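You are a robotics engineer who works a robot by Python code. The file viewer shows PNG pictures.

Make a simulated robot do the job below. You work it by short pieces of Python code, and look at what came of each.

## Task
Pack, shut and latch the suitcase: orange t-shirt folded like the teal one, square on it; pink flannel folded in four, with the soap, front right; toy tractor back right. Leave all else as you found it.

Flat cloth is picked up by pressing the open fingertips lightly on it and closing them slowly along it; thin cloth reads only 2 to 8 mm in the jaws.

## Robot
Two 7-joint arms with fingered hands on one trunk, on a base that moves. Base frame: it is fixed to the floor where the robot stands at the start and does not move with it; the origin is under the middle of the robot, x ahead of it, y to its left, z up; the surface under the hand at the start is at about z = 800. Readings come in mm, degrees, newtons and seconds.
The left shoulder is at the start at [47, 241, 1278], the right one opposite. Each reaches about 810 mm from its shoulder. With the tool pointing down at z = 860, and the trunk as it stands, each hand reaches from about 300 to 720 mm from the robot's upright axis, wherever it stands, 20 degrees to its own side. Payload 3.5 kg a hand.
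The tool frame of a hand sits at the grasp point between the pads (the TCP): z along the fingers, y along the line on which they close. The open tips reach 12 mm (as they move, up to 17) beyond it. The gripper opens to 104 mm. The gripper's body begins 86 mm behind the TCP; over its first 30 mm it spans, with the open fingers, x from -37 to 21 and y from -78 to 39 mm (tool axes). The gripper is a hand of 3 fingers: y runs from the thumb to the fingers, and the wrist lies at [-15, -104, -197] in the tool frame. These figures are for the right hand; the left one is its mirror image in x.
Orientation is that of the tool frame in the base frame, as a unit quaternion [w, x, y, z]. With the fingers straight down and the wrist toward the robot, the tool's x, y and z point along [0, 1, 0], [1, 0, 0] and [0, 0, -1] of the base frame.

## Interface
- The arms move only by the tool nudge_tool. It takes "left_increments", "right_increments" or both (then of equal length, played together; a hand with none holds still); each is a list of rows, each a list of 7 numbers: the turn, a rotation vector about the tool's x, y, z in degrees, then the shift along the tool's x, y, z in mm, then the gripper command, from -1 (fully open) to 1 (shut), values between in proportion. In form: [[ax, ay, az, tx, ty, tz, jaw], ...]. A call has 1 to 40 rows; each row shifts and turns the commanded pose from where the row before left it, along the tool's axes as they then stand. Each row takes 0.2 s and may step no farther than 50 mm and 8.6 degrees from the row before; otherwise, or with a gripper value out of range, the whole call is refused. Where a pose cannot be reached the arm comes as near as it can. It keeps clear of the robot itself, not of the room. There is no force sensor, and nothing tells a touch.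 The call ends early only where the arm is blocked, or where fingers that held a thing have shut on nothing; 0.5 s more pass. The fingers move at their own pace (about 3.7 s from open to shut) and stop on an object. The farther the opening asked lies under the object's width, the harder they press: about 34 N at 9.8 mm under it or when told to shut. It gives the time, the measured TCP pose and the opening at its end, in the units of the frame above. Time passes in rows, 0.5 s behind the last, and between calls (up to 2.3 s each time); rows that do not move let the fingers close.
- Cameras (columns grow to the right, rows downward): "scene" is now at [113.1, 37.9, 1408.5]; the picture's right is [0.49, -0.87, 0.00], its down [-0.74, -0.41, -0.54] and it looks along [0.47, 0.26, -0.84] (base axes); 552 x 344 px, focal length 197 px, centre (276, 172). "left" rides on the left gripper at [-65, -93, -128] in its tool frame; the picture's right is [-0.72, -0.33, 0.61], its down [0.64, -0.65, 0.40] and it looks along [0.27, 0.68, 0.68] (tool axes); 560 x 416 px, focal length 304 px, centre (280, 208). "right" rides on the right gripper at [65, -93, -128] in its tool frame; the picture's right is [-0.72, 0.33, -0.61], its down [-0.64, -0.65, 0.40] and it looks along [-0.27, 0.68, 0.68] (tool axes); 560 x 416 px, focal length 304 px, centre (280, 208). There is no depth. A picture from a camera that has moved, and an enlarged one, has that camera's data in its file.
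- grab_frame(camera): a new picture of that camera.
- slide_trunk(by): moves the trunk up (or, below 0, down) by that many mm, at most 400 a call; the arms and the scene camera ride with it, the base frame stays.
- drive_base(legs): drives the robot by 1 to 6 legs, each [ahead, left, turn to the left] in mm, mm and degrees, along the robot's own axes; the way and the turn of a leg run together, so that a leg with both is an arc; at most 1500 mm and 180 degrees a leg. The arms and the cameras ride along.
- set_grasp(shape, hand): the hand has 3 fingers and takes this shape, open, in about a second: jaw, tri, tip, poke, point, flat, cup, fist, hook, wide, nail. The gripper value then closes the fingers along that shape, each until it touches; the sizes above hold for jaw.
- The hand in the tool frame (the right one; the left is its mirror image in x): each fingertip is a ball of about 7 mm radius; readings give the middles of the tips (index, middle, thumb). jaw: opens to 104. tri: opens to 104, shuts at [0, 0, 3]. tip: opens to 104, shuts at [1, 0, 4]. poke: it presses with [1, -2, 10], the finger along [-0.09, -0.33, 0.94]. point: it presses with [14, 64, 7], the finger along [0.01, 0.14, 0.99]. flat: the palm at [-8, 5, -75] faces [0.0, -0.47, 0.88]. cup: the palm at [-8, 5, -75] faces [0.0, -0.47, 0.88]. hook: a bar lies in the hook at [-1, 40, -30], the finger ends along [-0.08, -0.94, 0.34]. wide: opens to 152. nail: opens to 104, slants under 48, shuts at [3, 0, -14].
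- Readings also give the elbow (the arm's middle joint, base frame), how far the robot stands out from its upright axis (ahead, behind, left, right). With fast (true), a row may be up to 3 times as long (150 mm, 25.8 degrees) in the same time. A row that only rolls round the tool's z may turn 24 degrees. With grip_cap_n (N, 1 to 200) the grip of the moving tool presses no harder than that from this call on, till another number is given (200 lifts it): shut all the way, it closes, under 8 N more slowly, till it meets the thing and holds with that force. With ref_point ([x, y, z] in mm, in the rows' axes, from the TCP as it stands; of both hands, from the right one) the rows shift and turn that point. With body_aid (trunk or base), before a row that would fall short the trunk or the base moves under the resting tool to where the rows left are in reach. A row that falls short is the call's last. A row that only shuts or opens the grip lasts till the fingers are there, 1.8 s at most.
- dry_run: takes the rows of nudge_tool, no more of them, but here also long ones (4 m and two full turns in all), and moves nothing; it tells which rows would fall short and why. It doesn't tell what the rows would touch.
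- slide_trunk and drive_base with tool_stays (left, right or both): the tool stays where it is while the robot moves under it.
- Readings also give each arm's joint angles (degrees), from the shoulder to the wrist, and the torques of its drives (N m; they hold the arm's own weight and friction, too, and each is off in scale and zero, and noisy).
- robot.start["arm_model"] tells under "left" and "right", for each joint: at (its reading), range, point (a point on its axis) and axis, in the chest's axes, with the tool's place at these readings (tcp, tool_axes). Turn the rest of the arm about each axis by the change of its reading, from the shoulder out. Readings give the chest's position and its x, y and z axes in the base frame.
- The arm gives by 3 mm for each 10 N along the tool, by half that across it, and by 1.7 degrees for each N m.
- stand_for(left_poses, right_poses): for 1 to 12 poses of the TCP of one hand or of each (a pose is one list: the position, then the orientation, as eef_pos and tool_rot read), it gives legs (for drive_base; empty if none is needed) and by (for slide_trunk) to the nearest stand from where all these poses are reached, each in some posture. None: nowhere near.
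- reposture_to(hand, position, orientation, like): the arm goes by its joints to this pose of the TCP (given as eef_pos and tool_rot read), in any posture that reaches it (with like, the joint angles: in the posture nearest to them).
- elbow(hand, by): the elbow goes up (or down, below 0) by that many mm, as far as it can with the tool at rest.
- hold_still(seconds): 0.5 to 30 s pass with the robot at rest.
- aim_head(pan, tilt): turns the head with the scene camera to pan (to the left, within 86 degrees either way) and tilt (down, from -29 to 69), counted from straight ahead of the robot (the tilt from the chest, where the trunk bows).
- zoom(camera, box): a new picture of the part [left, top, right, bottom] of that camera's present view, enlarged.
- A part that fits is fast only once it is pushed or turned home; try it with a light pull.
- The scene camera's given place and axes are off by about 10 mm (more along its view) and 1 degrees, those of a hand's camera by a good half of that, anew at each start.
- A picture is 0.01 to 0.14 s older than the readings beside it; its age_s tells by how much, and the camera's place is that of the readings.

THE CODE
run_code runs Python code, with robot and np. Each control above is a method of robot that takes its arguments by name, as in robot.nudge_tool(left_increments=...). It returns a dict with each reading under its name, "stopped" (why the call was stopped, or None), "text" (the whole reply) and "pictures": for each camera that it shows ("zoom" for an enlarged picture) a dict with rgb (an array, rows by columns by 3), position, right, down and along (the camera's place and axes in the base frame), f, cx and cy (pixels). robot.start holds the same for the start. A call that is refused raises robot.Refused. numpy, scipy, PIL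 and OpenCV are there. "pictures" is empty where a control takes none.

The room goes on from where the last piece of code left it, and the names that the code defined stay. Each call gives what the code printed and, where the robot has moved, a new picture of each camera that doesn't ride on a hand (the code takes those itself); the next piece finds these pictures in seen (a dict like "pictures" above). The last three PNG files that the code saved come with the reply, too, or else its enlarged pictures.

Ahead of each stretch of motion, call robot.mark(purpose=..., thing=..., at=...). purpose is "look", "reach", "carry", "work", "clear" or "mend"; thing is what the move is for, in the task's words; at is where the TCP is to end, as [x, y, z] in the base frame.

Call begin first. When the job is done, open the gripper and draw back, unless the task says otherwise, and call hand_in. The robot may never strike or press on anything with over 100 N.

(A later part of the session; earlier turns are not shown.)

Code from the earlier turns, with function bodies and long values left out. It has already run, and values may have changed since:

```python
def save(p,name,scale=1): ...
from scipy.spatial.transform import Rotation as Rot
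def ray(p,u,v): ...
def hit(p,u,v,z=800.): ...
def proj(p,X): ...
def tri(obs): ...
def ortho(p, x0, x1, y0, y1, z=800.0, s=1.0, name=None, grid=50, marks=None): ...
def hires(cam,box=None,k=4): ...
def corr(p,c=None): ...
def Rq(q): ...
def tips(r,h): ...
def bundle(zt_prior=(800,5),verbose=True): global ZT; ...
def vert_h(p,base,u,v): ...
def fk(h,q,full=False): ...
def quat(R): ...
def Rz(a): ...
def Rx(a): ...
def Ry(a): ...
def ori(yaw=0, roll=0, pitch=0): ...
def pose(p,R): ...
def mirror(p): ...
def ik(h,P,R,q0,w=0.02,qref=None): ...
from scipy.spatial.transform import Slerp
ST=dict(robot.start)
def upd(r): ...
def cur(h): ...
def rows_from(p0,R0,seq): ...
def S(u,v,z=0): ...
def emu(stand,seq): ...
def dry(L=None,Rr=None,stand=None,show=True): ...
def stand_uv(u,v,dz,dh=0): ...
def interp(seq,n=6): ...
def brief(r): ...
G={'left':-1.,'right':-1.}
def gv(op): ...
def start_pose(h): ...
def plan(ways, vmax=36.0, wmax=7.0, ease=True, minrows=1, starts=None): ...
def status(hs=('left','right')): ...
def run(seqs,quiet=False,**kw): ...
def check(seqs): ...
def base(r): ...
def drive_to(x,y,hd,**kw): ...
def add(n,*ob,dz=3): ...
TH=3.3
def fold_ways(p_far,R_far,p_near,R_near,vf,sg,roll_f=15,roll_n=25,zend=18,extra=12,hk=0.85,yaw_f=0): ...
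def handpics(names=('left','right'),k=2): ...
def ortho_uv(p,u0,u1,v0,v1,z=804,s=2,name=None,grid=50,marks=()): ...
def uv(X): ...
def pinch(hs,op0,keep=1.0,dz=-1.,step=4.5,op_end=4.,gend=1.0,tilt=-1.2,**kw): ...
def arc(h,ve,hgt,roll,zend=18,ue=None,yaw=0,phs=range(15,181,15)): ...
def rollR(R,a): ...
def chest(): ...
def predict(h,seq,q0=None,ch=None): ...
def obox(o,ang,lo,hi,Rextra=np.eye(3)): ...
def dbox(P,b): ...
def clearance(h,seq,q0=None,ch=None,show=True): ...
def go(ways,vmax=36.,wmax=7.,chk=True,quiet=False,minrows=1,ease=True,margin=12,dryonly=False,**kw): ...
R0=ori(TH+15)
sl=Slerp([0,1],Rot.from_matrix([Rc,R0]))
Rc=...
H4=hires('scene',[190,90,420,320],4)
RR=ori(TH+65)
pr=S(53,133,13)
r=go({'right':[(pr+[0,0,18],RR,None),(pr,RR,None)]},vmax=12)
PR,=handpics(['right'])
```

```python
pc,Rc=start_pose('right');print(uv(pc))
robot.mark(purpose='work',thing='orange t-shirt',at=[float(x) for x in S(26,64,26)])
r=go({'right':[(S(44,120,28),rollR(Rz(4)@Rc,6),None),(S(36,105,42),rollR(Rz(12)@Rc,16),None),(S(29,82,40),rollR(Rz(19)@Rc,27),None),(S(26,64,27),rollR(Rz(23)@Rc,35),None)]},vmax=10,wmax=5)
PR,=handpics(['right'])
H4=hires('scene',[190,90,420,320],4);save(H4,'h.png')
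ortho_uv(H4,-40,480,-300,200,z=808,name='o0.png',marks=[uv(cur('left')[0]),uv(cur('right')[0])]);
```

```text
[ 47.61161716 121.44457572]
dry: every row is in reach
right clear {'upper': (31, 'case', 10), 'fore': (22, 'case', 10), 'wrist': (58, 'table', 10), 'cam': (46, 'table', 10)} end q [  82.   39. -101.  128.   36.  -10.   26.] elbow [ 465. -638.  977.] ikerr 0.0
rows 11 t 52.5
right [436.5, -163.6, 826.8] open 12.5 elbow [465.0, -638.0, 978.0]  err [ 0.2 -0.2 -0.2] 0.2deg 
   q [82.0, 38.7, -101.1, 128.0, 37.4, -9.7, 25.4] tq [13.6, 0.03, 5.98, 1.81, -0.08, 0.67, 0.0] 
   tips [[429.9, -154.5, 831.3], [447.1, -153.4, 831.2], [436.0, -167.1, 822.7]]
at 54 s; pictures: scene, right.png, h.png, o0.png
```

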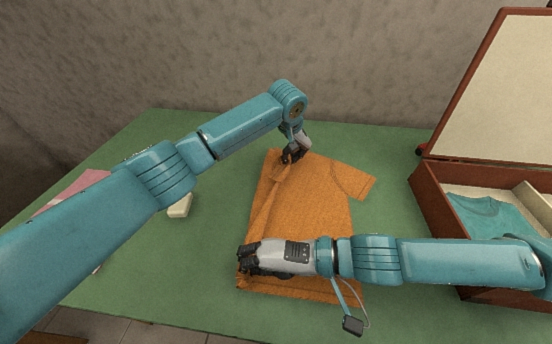

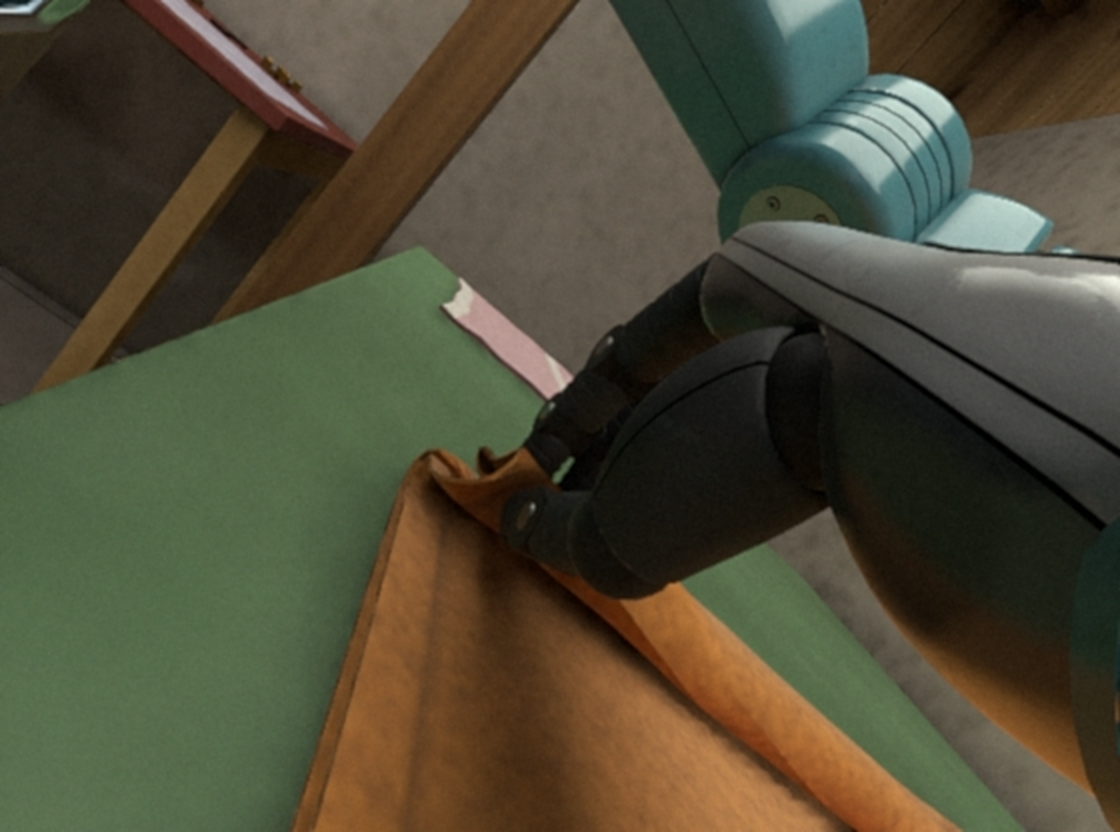

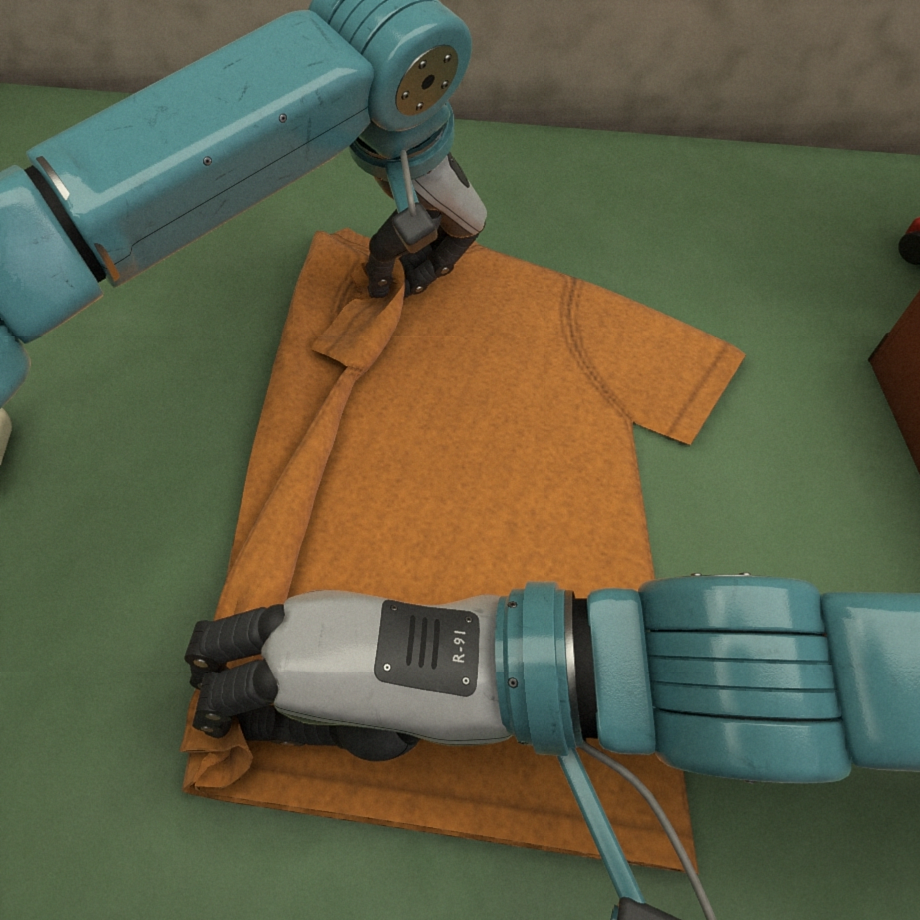

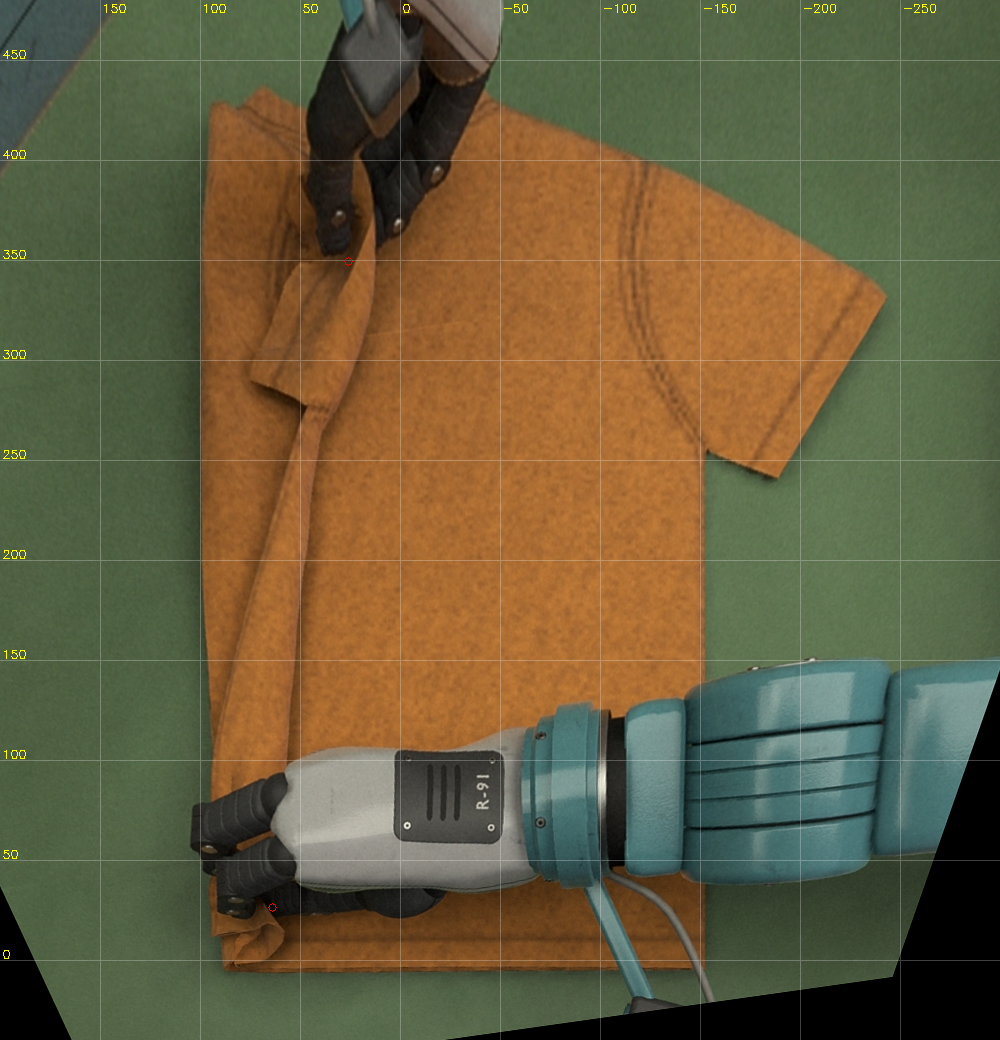

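```python
pc,Rc=start_pose('right');pl,RL=start_pose('left')
robot.mark(purpose='clear',thing='orange t-shirt',at=[float(x) for x in pc+[0,0,10]])
go({'right':[(pc+[0,0,2],Rc,gv(26)),(pc+[0,2,10],rollR(Rc,-8),gv(44))],
    'left':[(pl+[0,0,2],RL,gv(24)),(pl+[0,0,10],RL,gv(40))]},vmax=3,wmax=2,minrows=7)
PL,PR=handpics()
H4=hires('scene',[190,90,420,320],4);save(H4,'h.png')
```

```text
dry: every row is in reach
right clear {'upper': (31, 'case', 0), 'fore': (22, 'case', 0), 'wrist': (59, 'table', 0), 'cam': (47, 'table', 0)} end q [  90.   35. -102.  131.   43.  -20.   28.] elbow [ 485. -621. 1006.] ikerr 0.0
left clear {'upper': (139, 'table', 0), 'fore': (145, 'table', 0), 'wrist': (120, 'table', 0), 'cam': (125, 'table', 0)} end q [ 88.   1. -61.  56.  48. -83. -11.] elbow [ 493.   -9. 1006.] ikerr 0.0
rows 7 t 55.4
right [436.0, -161.3, 836.9] open 42.5 elbow [486.0, -620.0, 1008.0]  err [-0.3  0.1 -0.1] 0.3deg 
   q [89.9, 35.0, -101.8, 130.5, 42.9, -20.0, 28.4] tq [14.07, 0.11, 6.6, 0.93, -0.09, 0.54, 0.01] 
   tips [[429.0, -133.6, 846.9], [446.6, -133.1, 846.8], [437.2, -185.1, 820.2]]
left [760.9, -183.0, 835.0] open 39.5 elbow [493.0, -8.0, 1006.0]  err [-0.1  0.8  0. ] 0.3deg 
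   q [87.6, 1.0, -61.1, 55.8, 48.3, -82.6, -11.0] tq [15.15, -1.04, 4.26, 3.22, -0.03, 0.3, -0.08] 
   tips [[773.6, -203.8, 821.6], [787.0, -193.4, 826.0], [743.2, -162.4, 841.5]]
at 56 s; pictures: scene, left.png, right.png, h.png
```

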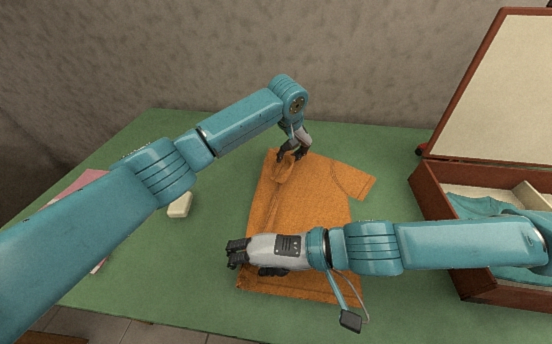

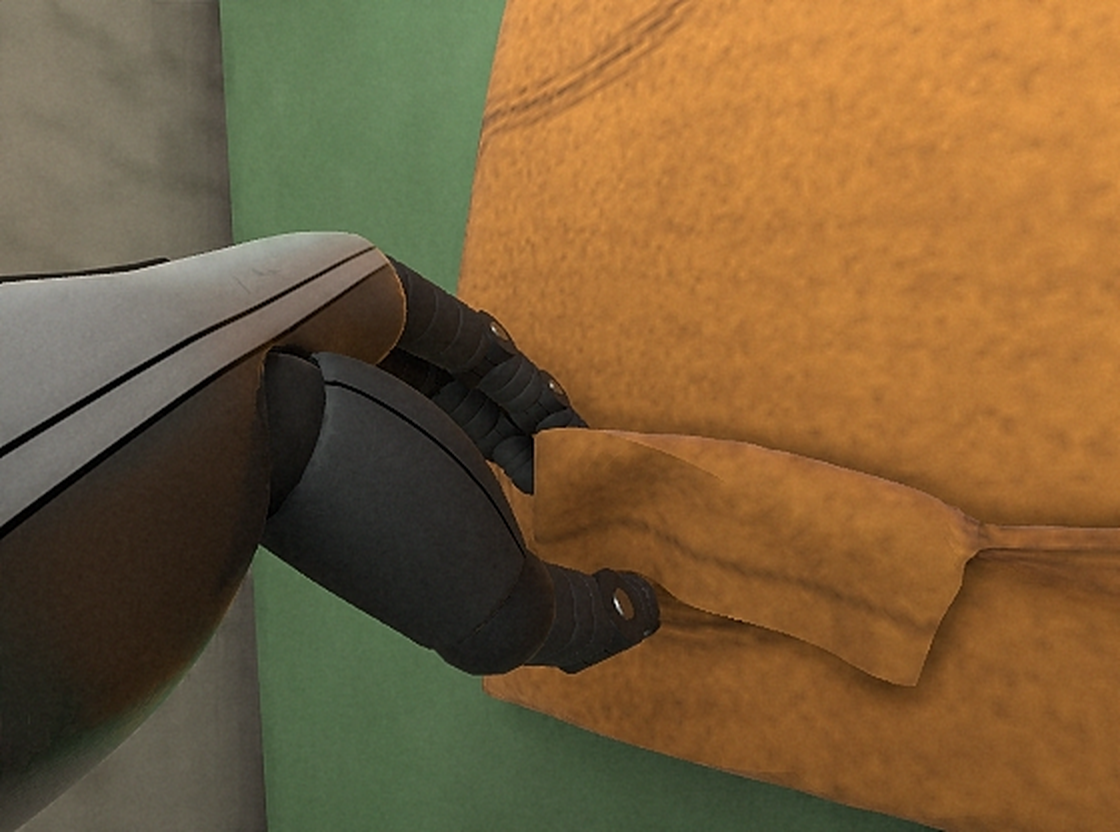

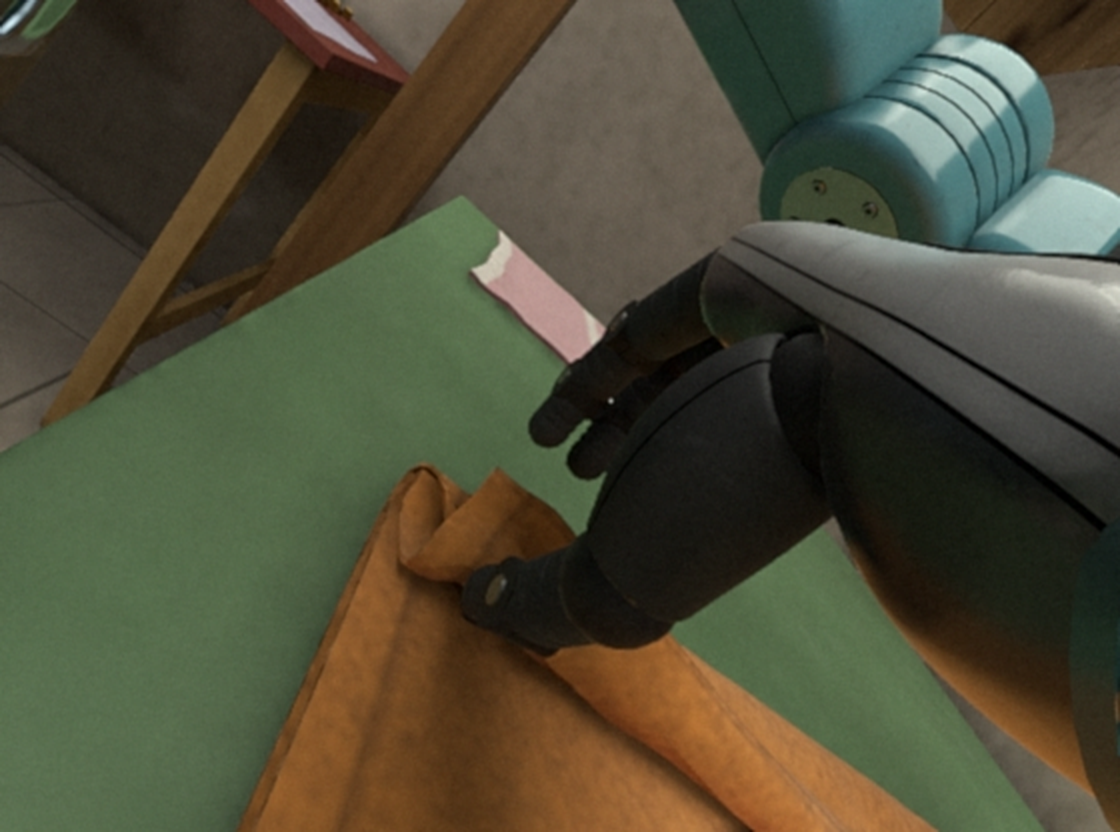

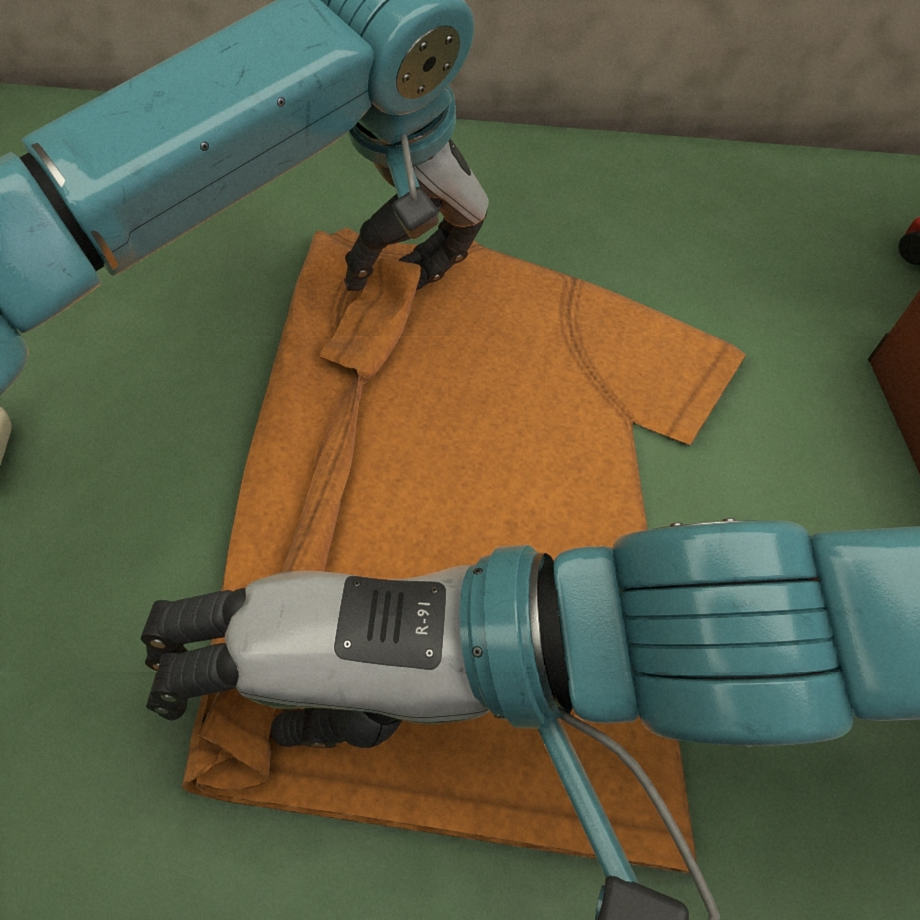

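```python
Rr0=ori(TH+88);Rl0=ori(TH-58)
robot.mark(purpose='work',thing='orange t-shirt',at=[float(x) for x in S(26,-5,25)])
r=go({'right':[(S(28,76,30),rollR(Rr0,8),None),(S(28,55,25),Rr0,None),(S(28,15,23),Rr0,None),(S(28,-10,25),Rr0,None),(S(32,-22,60),Rr0,None)],
      'left':[(S(343,34,27),rollR(Rl0,5),None),(S(343,10,23),Rl0,None),(S(343,-35,23),Rl0,None),(S(340,-62,25),Rl0,None),(S(325,-62,60),Rl0,None)]},vmax=12,wmax=5)
PL,PR=handpics()
H4=hires('scene',[190,90,420,320],4);save(H4,'h.png')
```

```text
dry: every row is in reach
right clear {'upper': (66, 'case', 0), 'fore': (63, 'case', 0), 'wrist': (87, 'table', 0), 'cam': (81, 'table', 0)} end q [ 116.   36. -107.  135.   80.  -40.   15.] elbow [ 490. -623. 1125.] ikerr 0.0
left clear {'upper': (98, 'table', 6), 'fore': (104, 'table', 6), 'wrist': (109, 'table', 7), 'cam': (120, 'table', 7)} end q [ 82.   1. -52.  63.  57. -73. -10.] elbow [486.  -7. 981.] ikerr 0.0
rows 18 t 59.6
right [447.4, -249.2, 860.1] open 42.8 elbow [489.0, -622.0, 1133.0]  err [ 0.2 -0.3  0.1] 0.2deg 
   q [118.2, 35.2, -109.2, 135.1, 81.2, -37.9, 15.1] tq [14.97, -0.07, 6.59, -1.07, -0.06, 0.42, -0.01] 
   tips [[440.4, -220.1, 855.8], [458.0, -219.6, 855.9], [448.8, -278.1, 856.5]]
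left [742.3, -271.3, 860.4] open 39.8 elbow [485.0, -8.0, 980.0]  err [0.3 0.7 0.4] 0.3deg 
   q [81.7, 0.4, -50.7, 62.6, 56.7, -73.6, -10.8] tq [14.79, -2.36, 4.23, 3.68, 0.31, 0.5, -0.1] 
   tips [[753.0, -296.7, 856.7], [767.2, -286.6, 856.7], [726.4, -248.5, 857.8]]
at 60 s; pictures: scene, left.png, right.png, h.png
```

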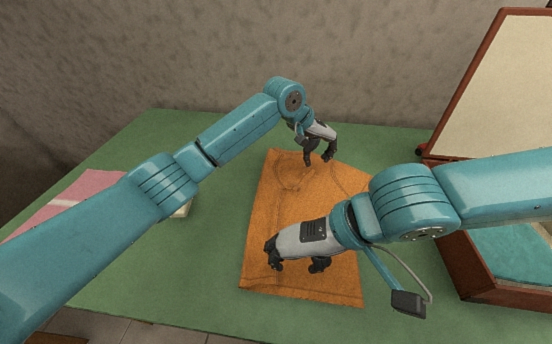

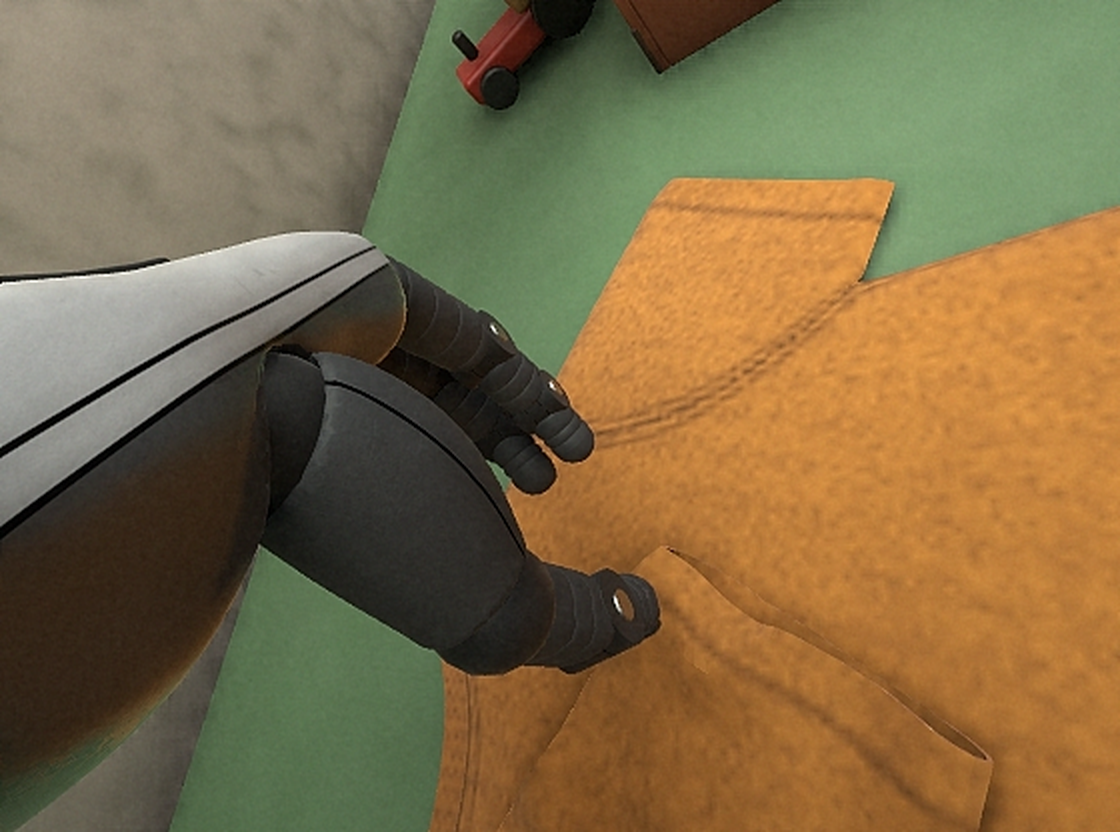

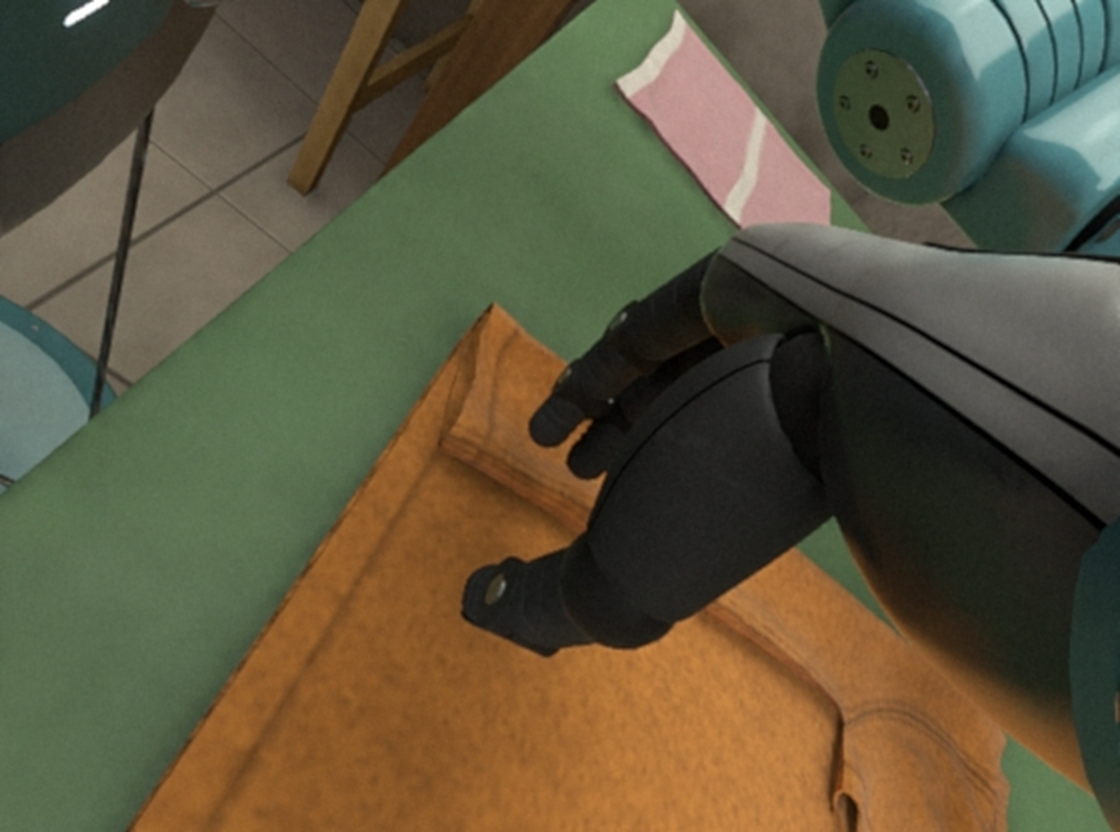

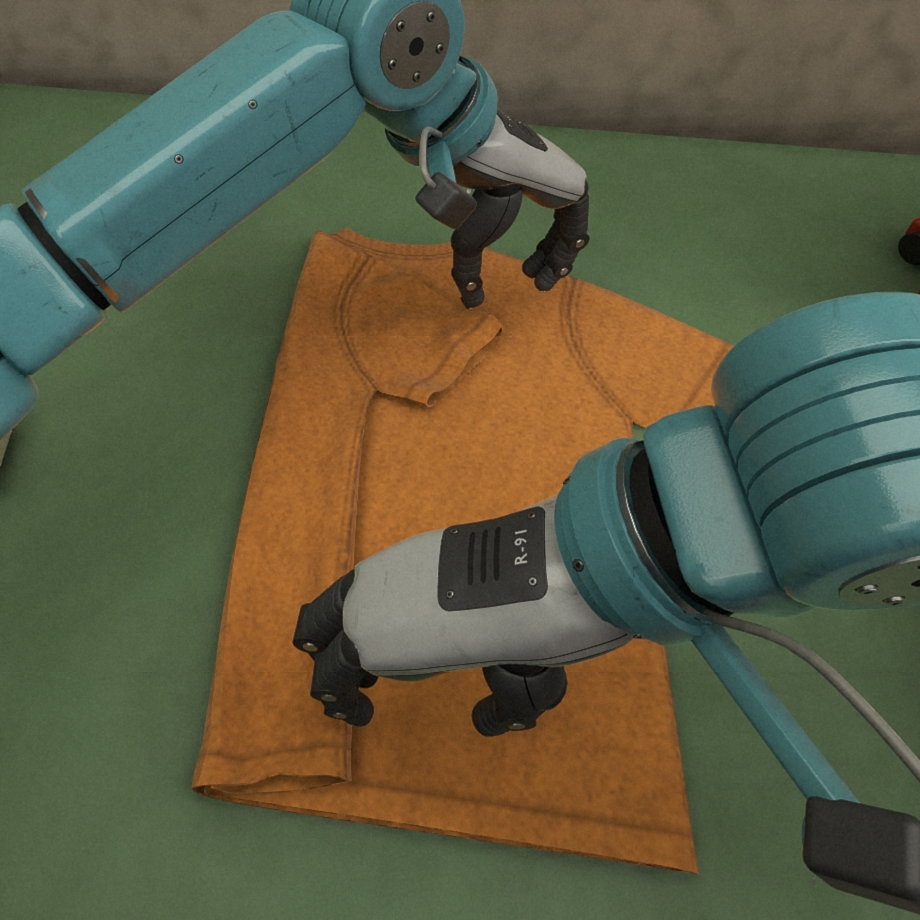

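```python
TR1=hires('left',[200,0,340,70],5)
ortho_uv(H4,-40,480,-300,200,z=806,name='o0.png')
cl=corr(PL);c4=corr(H4)
for n,(u,v) in dict(SRo=(672,179),SRi=(894,181),AR=(860,283),top=(560,372)).items(): print(n,uv(hit(cl,u/2,v/2,804.5)).round(1))
for n,(u,v) in dict(HR=(698,873),HLfold=(192,787),AR=(633,424),foldtop=(314,234),foldmid=(240,510),flap=(351,779)).items(): print(n,uv(hit(c4,u,v,805)).round(1))
save(TR1,'a.png')
```

```text
SRo [ 333.4 -246.2]
SRi [ 244.6 -191.7]
AR [ 260.  -153.2]
top [ 390.6 -155.8]
HR [  -3.8 -153.7]
HLfold [-2.1 84.6]
AR [ 255.9 -154.3]
foldtop [427.9  96.3]
foldmid [151.6  96.9]
flap [12.2  8.5]
at 60 s; pictures: o0.png, a.png
```

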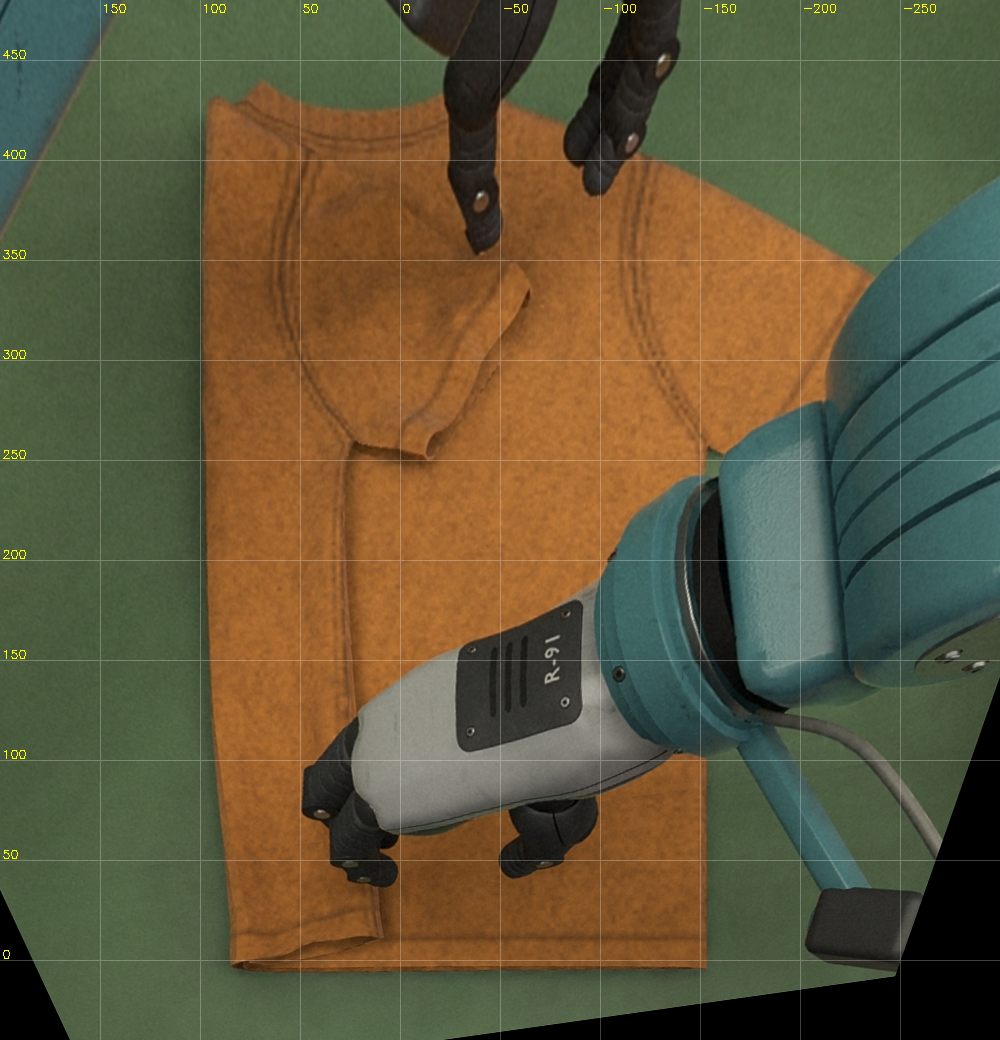

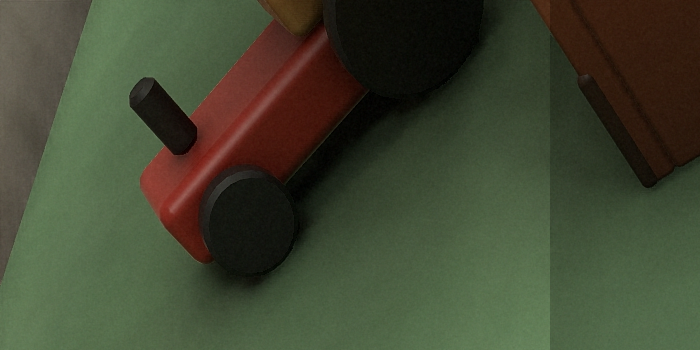

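```python
RR=ori(TH+58);pr=S(328,-204,13);RL=ori(TH-88);pl=S(24,-126,13)
robot.mark(purpose='reach',thing='orange t-shirt',at=[float(x) for x in pr])
w={'right':[(S(120,-110,85),ori(TH+70),gv(38)),(S(270,-190,75),RR,gv(37)),(pr+[0,0,22],RR,gv(37)),(pr,RR,gv(37))],
   'left':[(S(240,10,85),ori(TH-60),gv(34)),(S(90,-40,75),ori(TH-75),gv(31)),(pl+[0,0,22],RL,gv(31)),(pl,RL,gv(31))]}
sq=plan({h:v[:3] for h,v in w.items()},vmax=36)
ok=check(sq) and all(clearance(h,sq[h])>12 for h in sq)
if ok:
    r=run(sq)
    PL,PR=handpics()
    marksL=uv(tips(ST,'left'));marksR=uv(tips(ST,'right'))
    print(marksL.round(1),marksR.round(1))
    ortho_uv(PR,220,440,-280,-60,z=804.5,s=3,name='o0.png',grid=20,marks=marksR)
    ortho_uv(PL,-40,180,-220,0,z=804.5,s=3,name='o1.png',grid=20,marks=marksL)
```

```text
dry: every row is in reach
right clear {'upper': (136, 'case', 13), 'fore': (41, 'lid', 13), 'wrist': (45, 'lid', 13), 'cam': (90, 'case', 13)} end q [ 106.   42. -103.   75.  115.  -47.  -35.] elbow [ 478. -651. 1082.] ikerr 0.0
left clear {'upper': (32, 'table', 13), 'fore': (38, 'table', 13), 'wrist': (121, 'table', 13), 'cam': (132, 'table', 13)} end q [ 65.   3. -67. 117.  53. -86.   7.] elbow [440.  -4. 895.] ikerr 0.0
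rows 14 t 63.2
right [753.9, -413.4, 834.4] open 38.2 elbow [479.0, -649.0, 1079.0]  err [ 0.7  0.2 -0.6] 0.4deg 
   q [105.8, 41.4, -102.1, 74.4, 115.3, -47.7, -35.6] tq [19.5, -0.47, 7.33, -1.2, 0.04, 0.35, -0.04] 
   tips [[760.9, -387.0, 830.8], [776.4, -395.7, 830.4], [740.9, -437.4, 830.9]]
left [446.0, -353.6, 836.2] open 32.2 elbow [442.0, -2.0, 898.0]  err [ 0.8 -0.4  1.2] 0.4deg 
   q [65.6, 2.8, -66.9, 116.7, 53.8, -85.0, 8.0] tq [8.79, -3.04, 4.85, 3.49, 0.03, 0.6, -0.04] 
   tips [[443.1, -377.9, 832.0], [459.3, -373.6, 832.8], [443.2, -329.4, 832.5]]
[[  20.4 -150.5]
 [  36.9 -147.2]
 [  23.4 -102.1]] [[ 337.3 -177.9]
 [ 352.2 -187.5]
 [ 314.3 -227.1]]
at 63 s; pictures: scene, right.png, o0.png, o1.png
```

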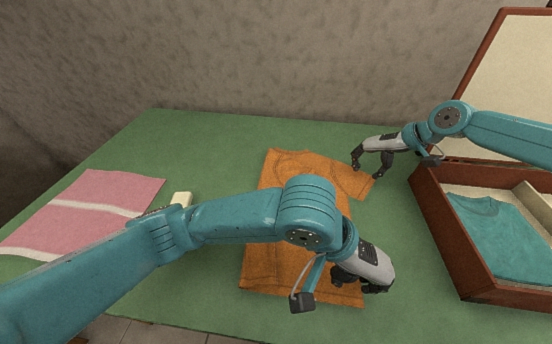

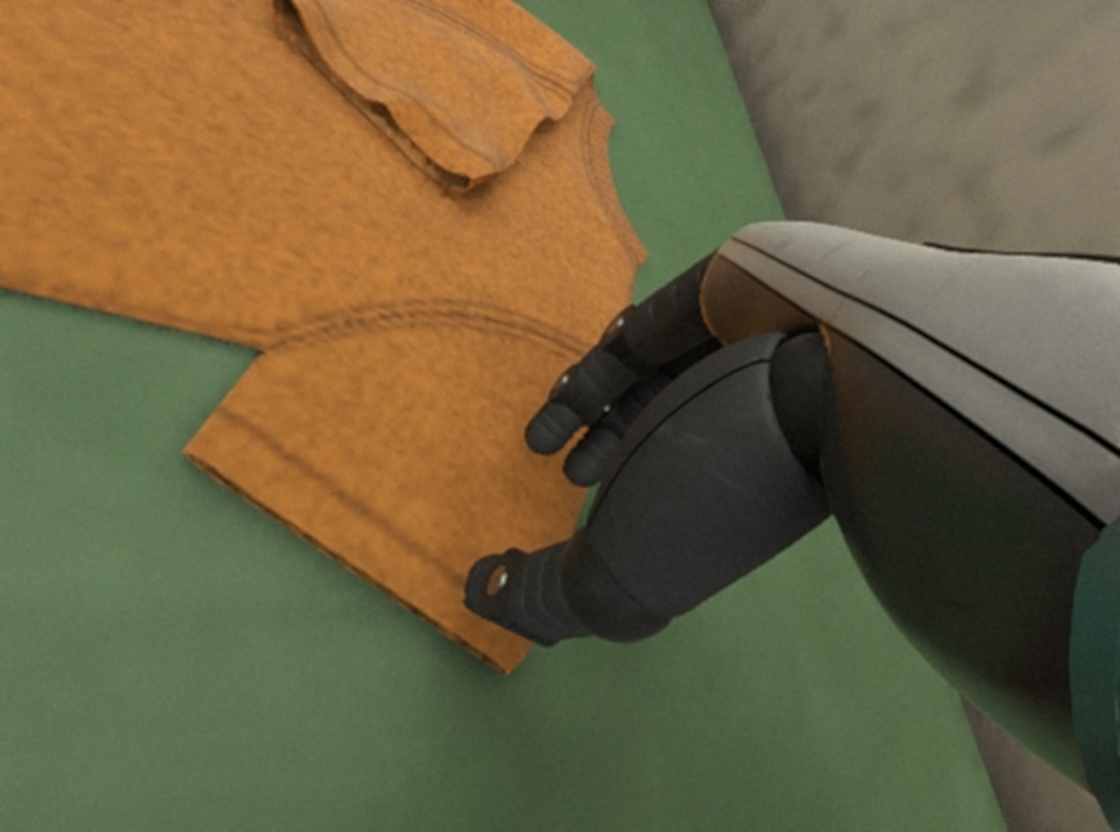

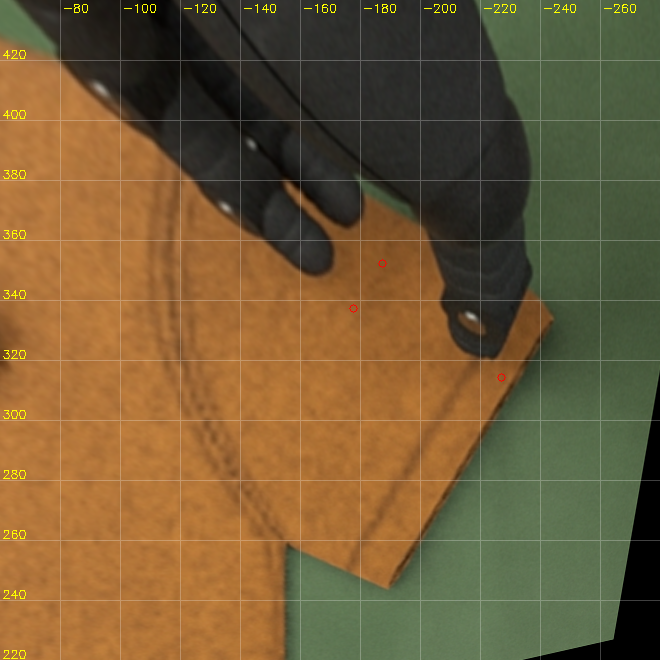

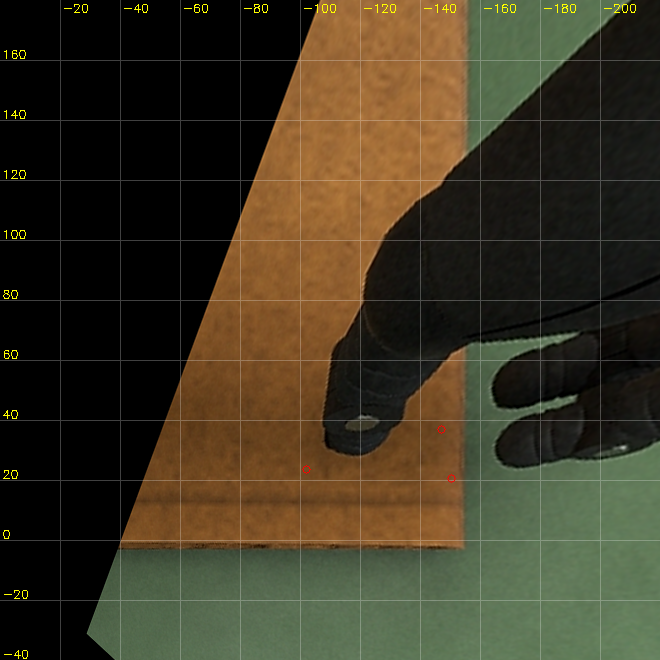

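```python
r=upd(robot.elbow(hand='left',by=90));print(r['stopped'],ST['left_elbow'])
pr=S(329,-202,13);pl=S(24,-125.5,13)
r=go({'right':[(pr,RR,None)],'left':[(pl,RL,None)]},vmax=8)
if r is not None and not r['stopped']:
    def pinch2(spec,step=4.5,gend=gv(1.0),tilt=-1.1,**kw):
        # spec {hand:(keep,dz,op_end)}
        op0={h:ST[h+'_opening'] for h in spec};n=int(np.ceil((max(op0.values())-13)/step));seqs={}
        for h,(k,d,oe) in spec.items():
            p,R=start_pose(h);R2=R@Rx(tilt);s=[(p+[0,0,d],R2,G[h])]
            m=int(np.ceil((op0[h]-13)/step));ops=[None]*(n-m)+list(np.linspace(op0[h],13,m+1)[1:])+[7.5,0,0,0]
            for o in ops:
                if o is None: s.append(s[-1]);continue
                s.append((p+[0,0,d]+R[:,1]*k*(op0[h]-max(o,oe))/2,R2,gend if o==0 else gv(o)))
            seqs[h]=s
        r=run(seqs,**kw)
        for h in spec: print(h,ST[h+'_fingertips'])
        return r
    robot.mark(purpose='work',thing='orange t-shirt',at=[float(x) for x in pr])
    pinch2({'right':(1,-1,7),'left':(-1,-1,7)},grip_cap_n=10)
    PL,PR=handpics()
```

```text
None [486.0, 26.0, 985.0]
dry: every row is in reach
right clear {'upper': (127, 'case', 4), 'fore': (37, 'lid', 4), 'wrist': (42, 'lid', 4), 'cam': (79, 'case', 4)} end q [ 105.   41. -105.   74.  116.  -44.  -37.] elbow [ 481. -646. 1073.] ikerr 0.0
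left clear {'upper': (110, 'table', 4), 'fore': (116, 'table', 4), 'wrist': (99, 'table', 4), 'cam': (110, 'table', 4)} end q [ 84.   9. -86. 116.  60. -64.  19.] elbow [481.  28. 973.] ikerr 0.0
rows 5 t 65.5
right [754.6, -411.3, 813.8] open 38.2 elbow [481.0, -646.0, 1072.0]  err [0.5 0.2 0.8] 0.4deg 
   q [104.4, 40.6, -103.7, 73.5, 116.1, -45.0, -37.0] tq [19.02, -0.78, 6.37, -0.79, 0.06, 0.12, -0.02] 
   tips [[761.6, -384.9, 810.2], [777.1, -393.6, 809.8], [741.6, -435.3, 810.3]]
left [445.7, -352.6, 814.1] open 32.2 elbow [481.0, 29.0, 972.0]  err [0.5 0.1 1.1] 0.6deg 
   q [83.3, 8.8, -85.5, 116.2, 60.1, -64.4, 19.2] tq [9.73, -1.5, 5.74, 2.12, -0.06, 0.54, -0.07] 
   tips [[442.8, -376.9, 810.0], [459.1, -372.6, 810.7], [442.9, -328.4, 810.4]]
rows 11 t 68.4
right [762.3, -397.4, 812.8] open 10.0 elbow [487.0, -636.0, 1068.0]  err [0.7 0.4 0.8] 0.1deg 
   q [103.4, 38.4, -102.7, 71.5, 116.1, -44.2, -37.1] tq [19.95, 0.46, 6.32, -0.89, 0.06, 0.26, -0.04] 
   tips [[762.2, -385.9, 809.3], [776.9, -393.7, 810.4], [758.7, -402.9, 811.6]]
left [445.0, -340.8, 813.5] open 10.2 elbow [477.0, 45.0, 969.0]  err [ 1.  -0.6  1.5] 0.5deg 
   q [82.6, 11.8, -85.3, 118.8, 59.5, -63.5, 18.8] tq [10.02, -1.79, 5.62, 2.32, 0.0, 0.43, -0.05] 
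   tips [[439.6, -350.7, 810.8], [457.1, -349.3, 811.0], [443.3, -335.4, 812.8]]
right [[5.6, 10.0, 3.7], [-11.0, 10.2, 2.6], [0.5, -6.6, 1.1]]
left [[-6.4, 9.2, 2.9], [11.2, 9.6, 2.7], [-1.1, -5.6, 0.6]]
at 68 s; pictures: scene, left.png, right.png
```

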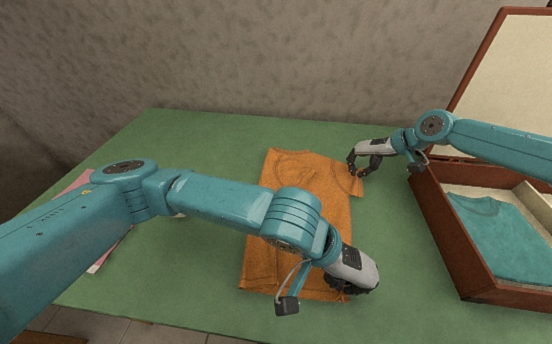

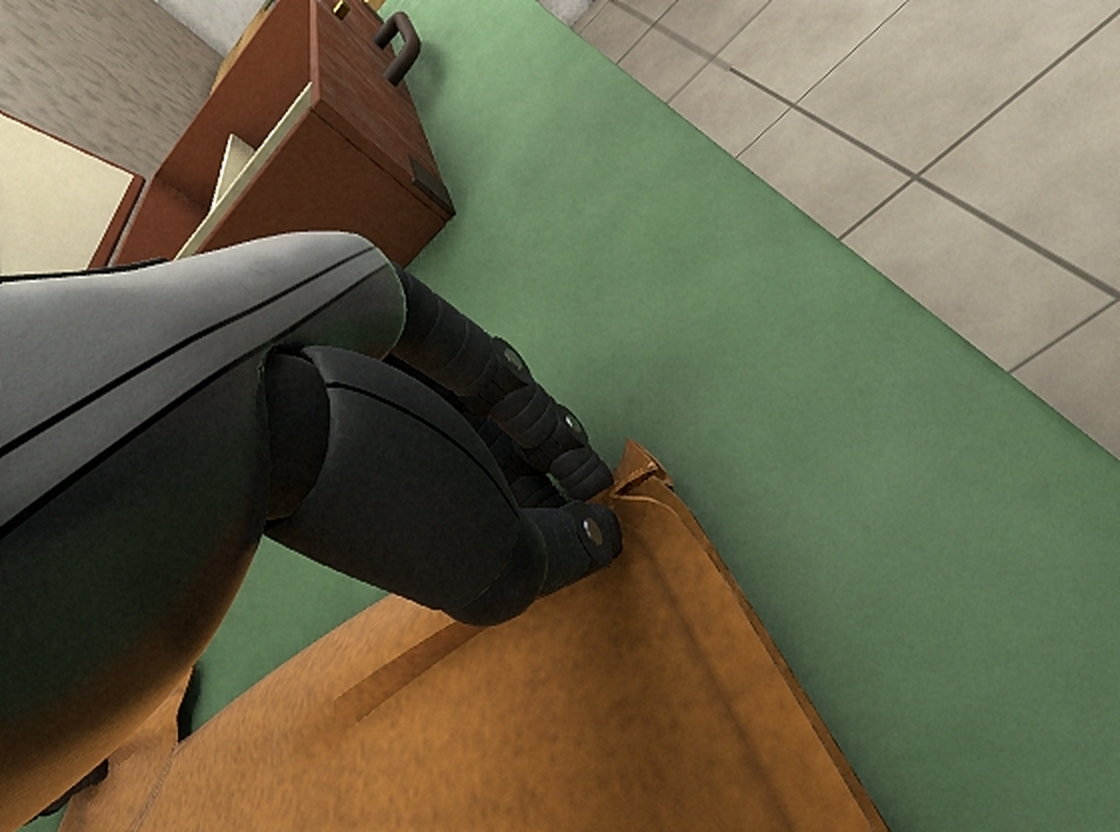

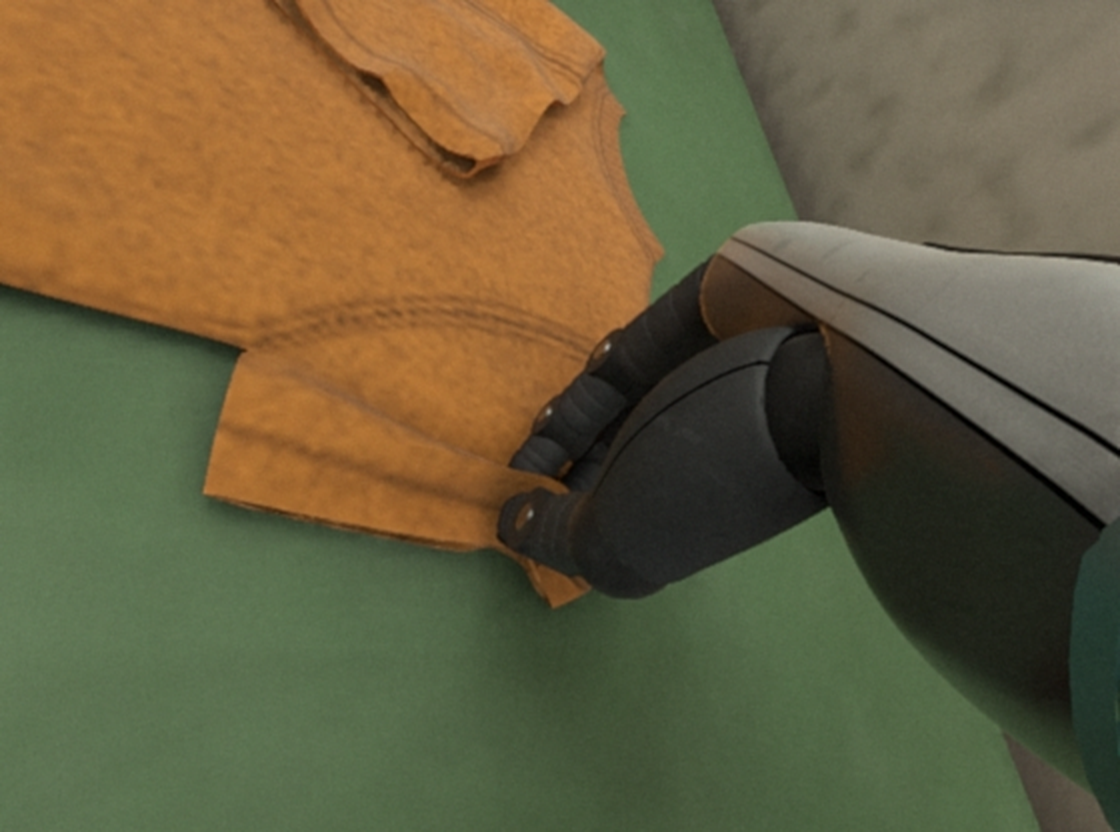

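```python
print(uv(cur('right')[0]),uv(cur('left')[0]))
aR=arc('right',26,90,-18,zend=32,ue=334)
aL=arc('left',-50,21,-33,zend=27)
robot.mark(purpose='work',thing='orange t-shirt',at=[float(x) for x in aR[-1][0]])
r=go({'left':aL,'right':aR},vmax=18)
PL,PR=handpics()
H4=hires('scene',[190,90,420,320],4)
ortho_uv(H4,-40,480,-200,200,z=808,name='o0.png',marks=[uv(cur('left')[0]),uv(cur('right')[0])]);
```

```text
[ 338.01715978 -188.36998087] [  24.5014253 -113.5987683]
dry: every row is in reach
left clear {'upper': (76, 'table', 18), 'fore': (75, 'table', 18), 'wrist': (61, 'table', 18), 'cam': (51, 'table', 18)} end q [ 68.  44. -85. 131.  64. -21.  -6.] elbow [381. 194. 939.] ikerr 0.0
right clear {'upper': (127, 'case', 0), 'fore': (39, 'lid', 0), 'wrist': (47, 'lid', 0), 'cam': (93, 'case', 0)} end q [ 111.   -3. -113.   52.  104.  -53.   -8.] elbow [ 521. -425. 1104.] ikerr 0.0
rows 19 t 72.8
left [441.5, -277.4, 827.7] open 10.2 elbow [380.0, 194.0, 937.0]  err [ 1.1 -0.   0.7] 0.3deg 
   q [67.0, 43.6, -83.9, 131.3, 63.7, -21.4, -6.2] tq [8.51, 0.52, 4.85, 3.68, 0.18, 0.7, 0.03] 
   tips [[436.0, -287.2, 830.6], [453.6, -285.8, 830.6], [439.9, -273.2, 824.1]]
right [745.8, -183.8, 831.1] open 7.0 elbow [522.0, -430.0, 1096.0]  err [-0.1 -0.2 -0.9] 0.3deg 
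   q [109.5, -2.1, -109.1, 52.1, 99.3, -54.3, -6.7] tq [22.53, 0.61, 4.92, -2.08, -0.07, 0.21, -0.01] 
   tips [[745.9, -173.9, 824.2], [759.3, -183.0, 827.7], [741.7, -189.3, 831.0]]
at 73 s; pictures: scene, left.png, right.png, o0.png
```

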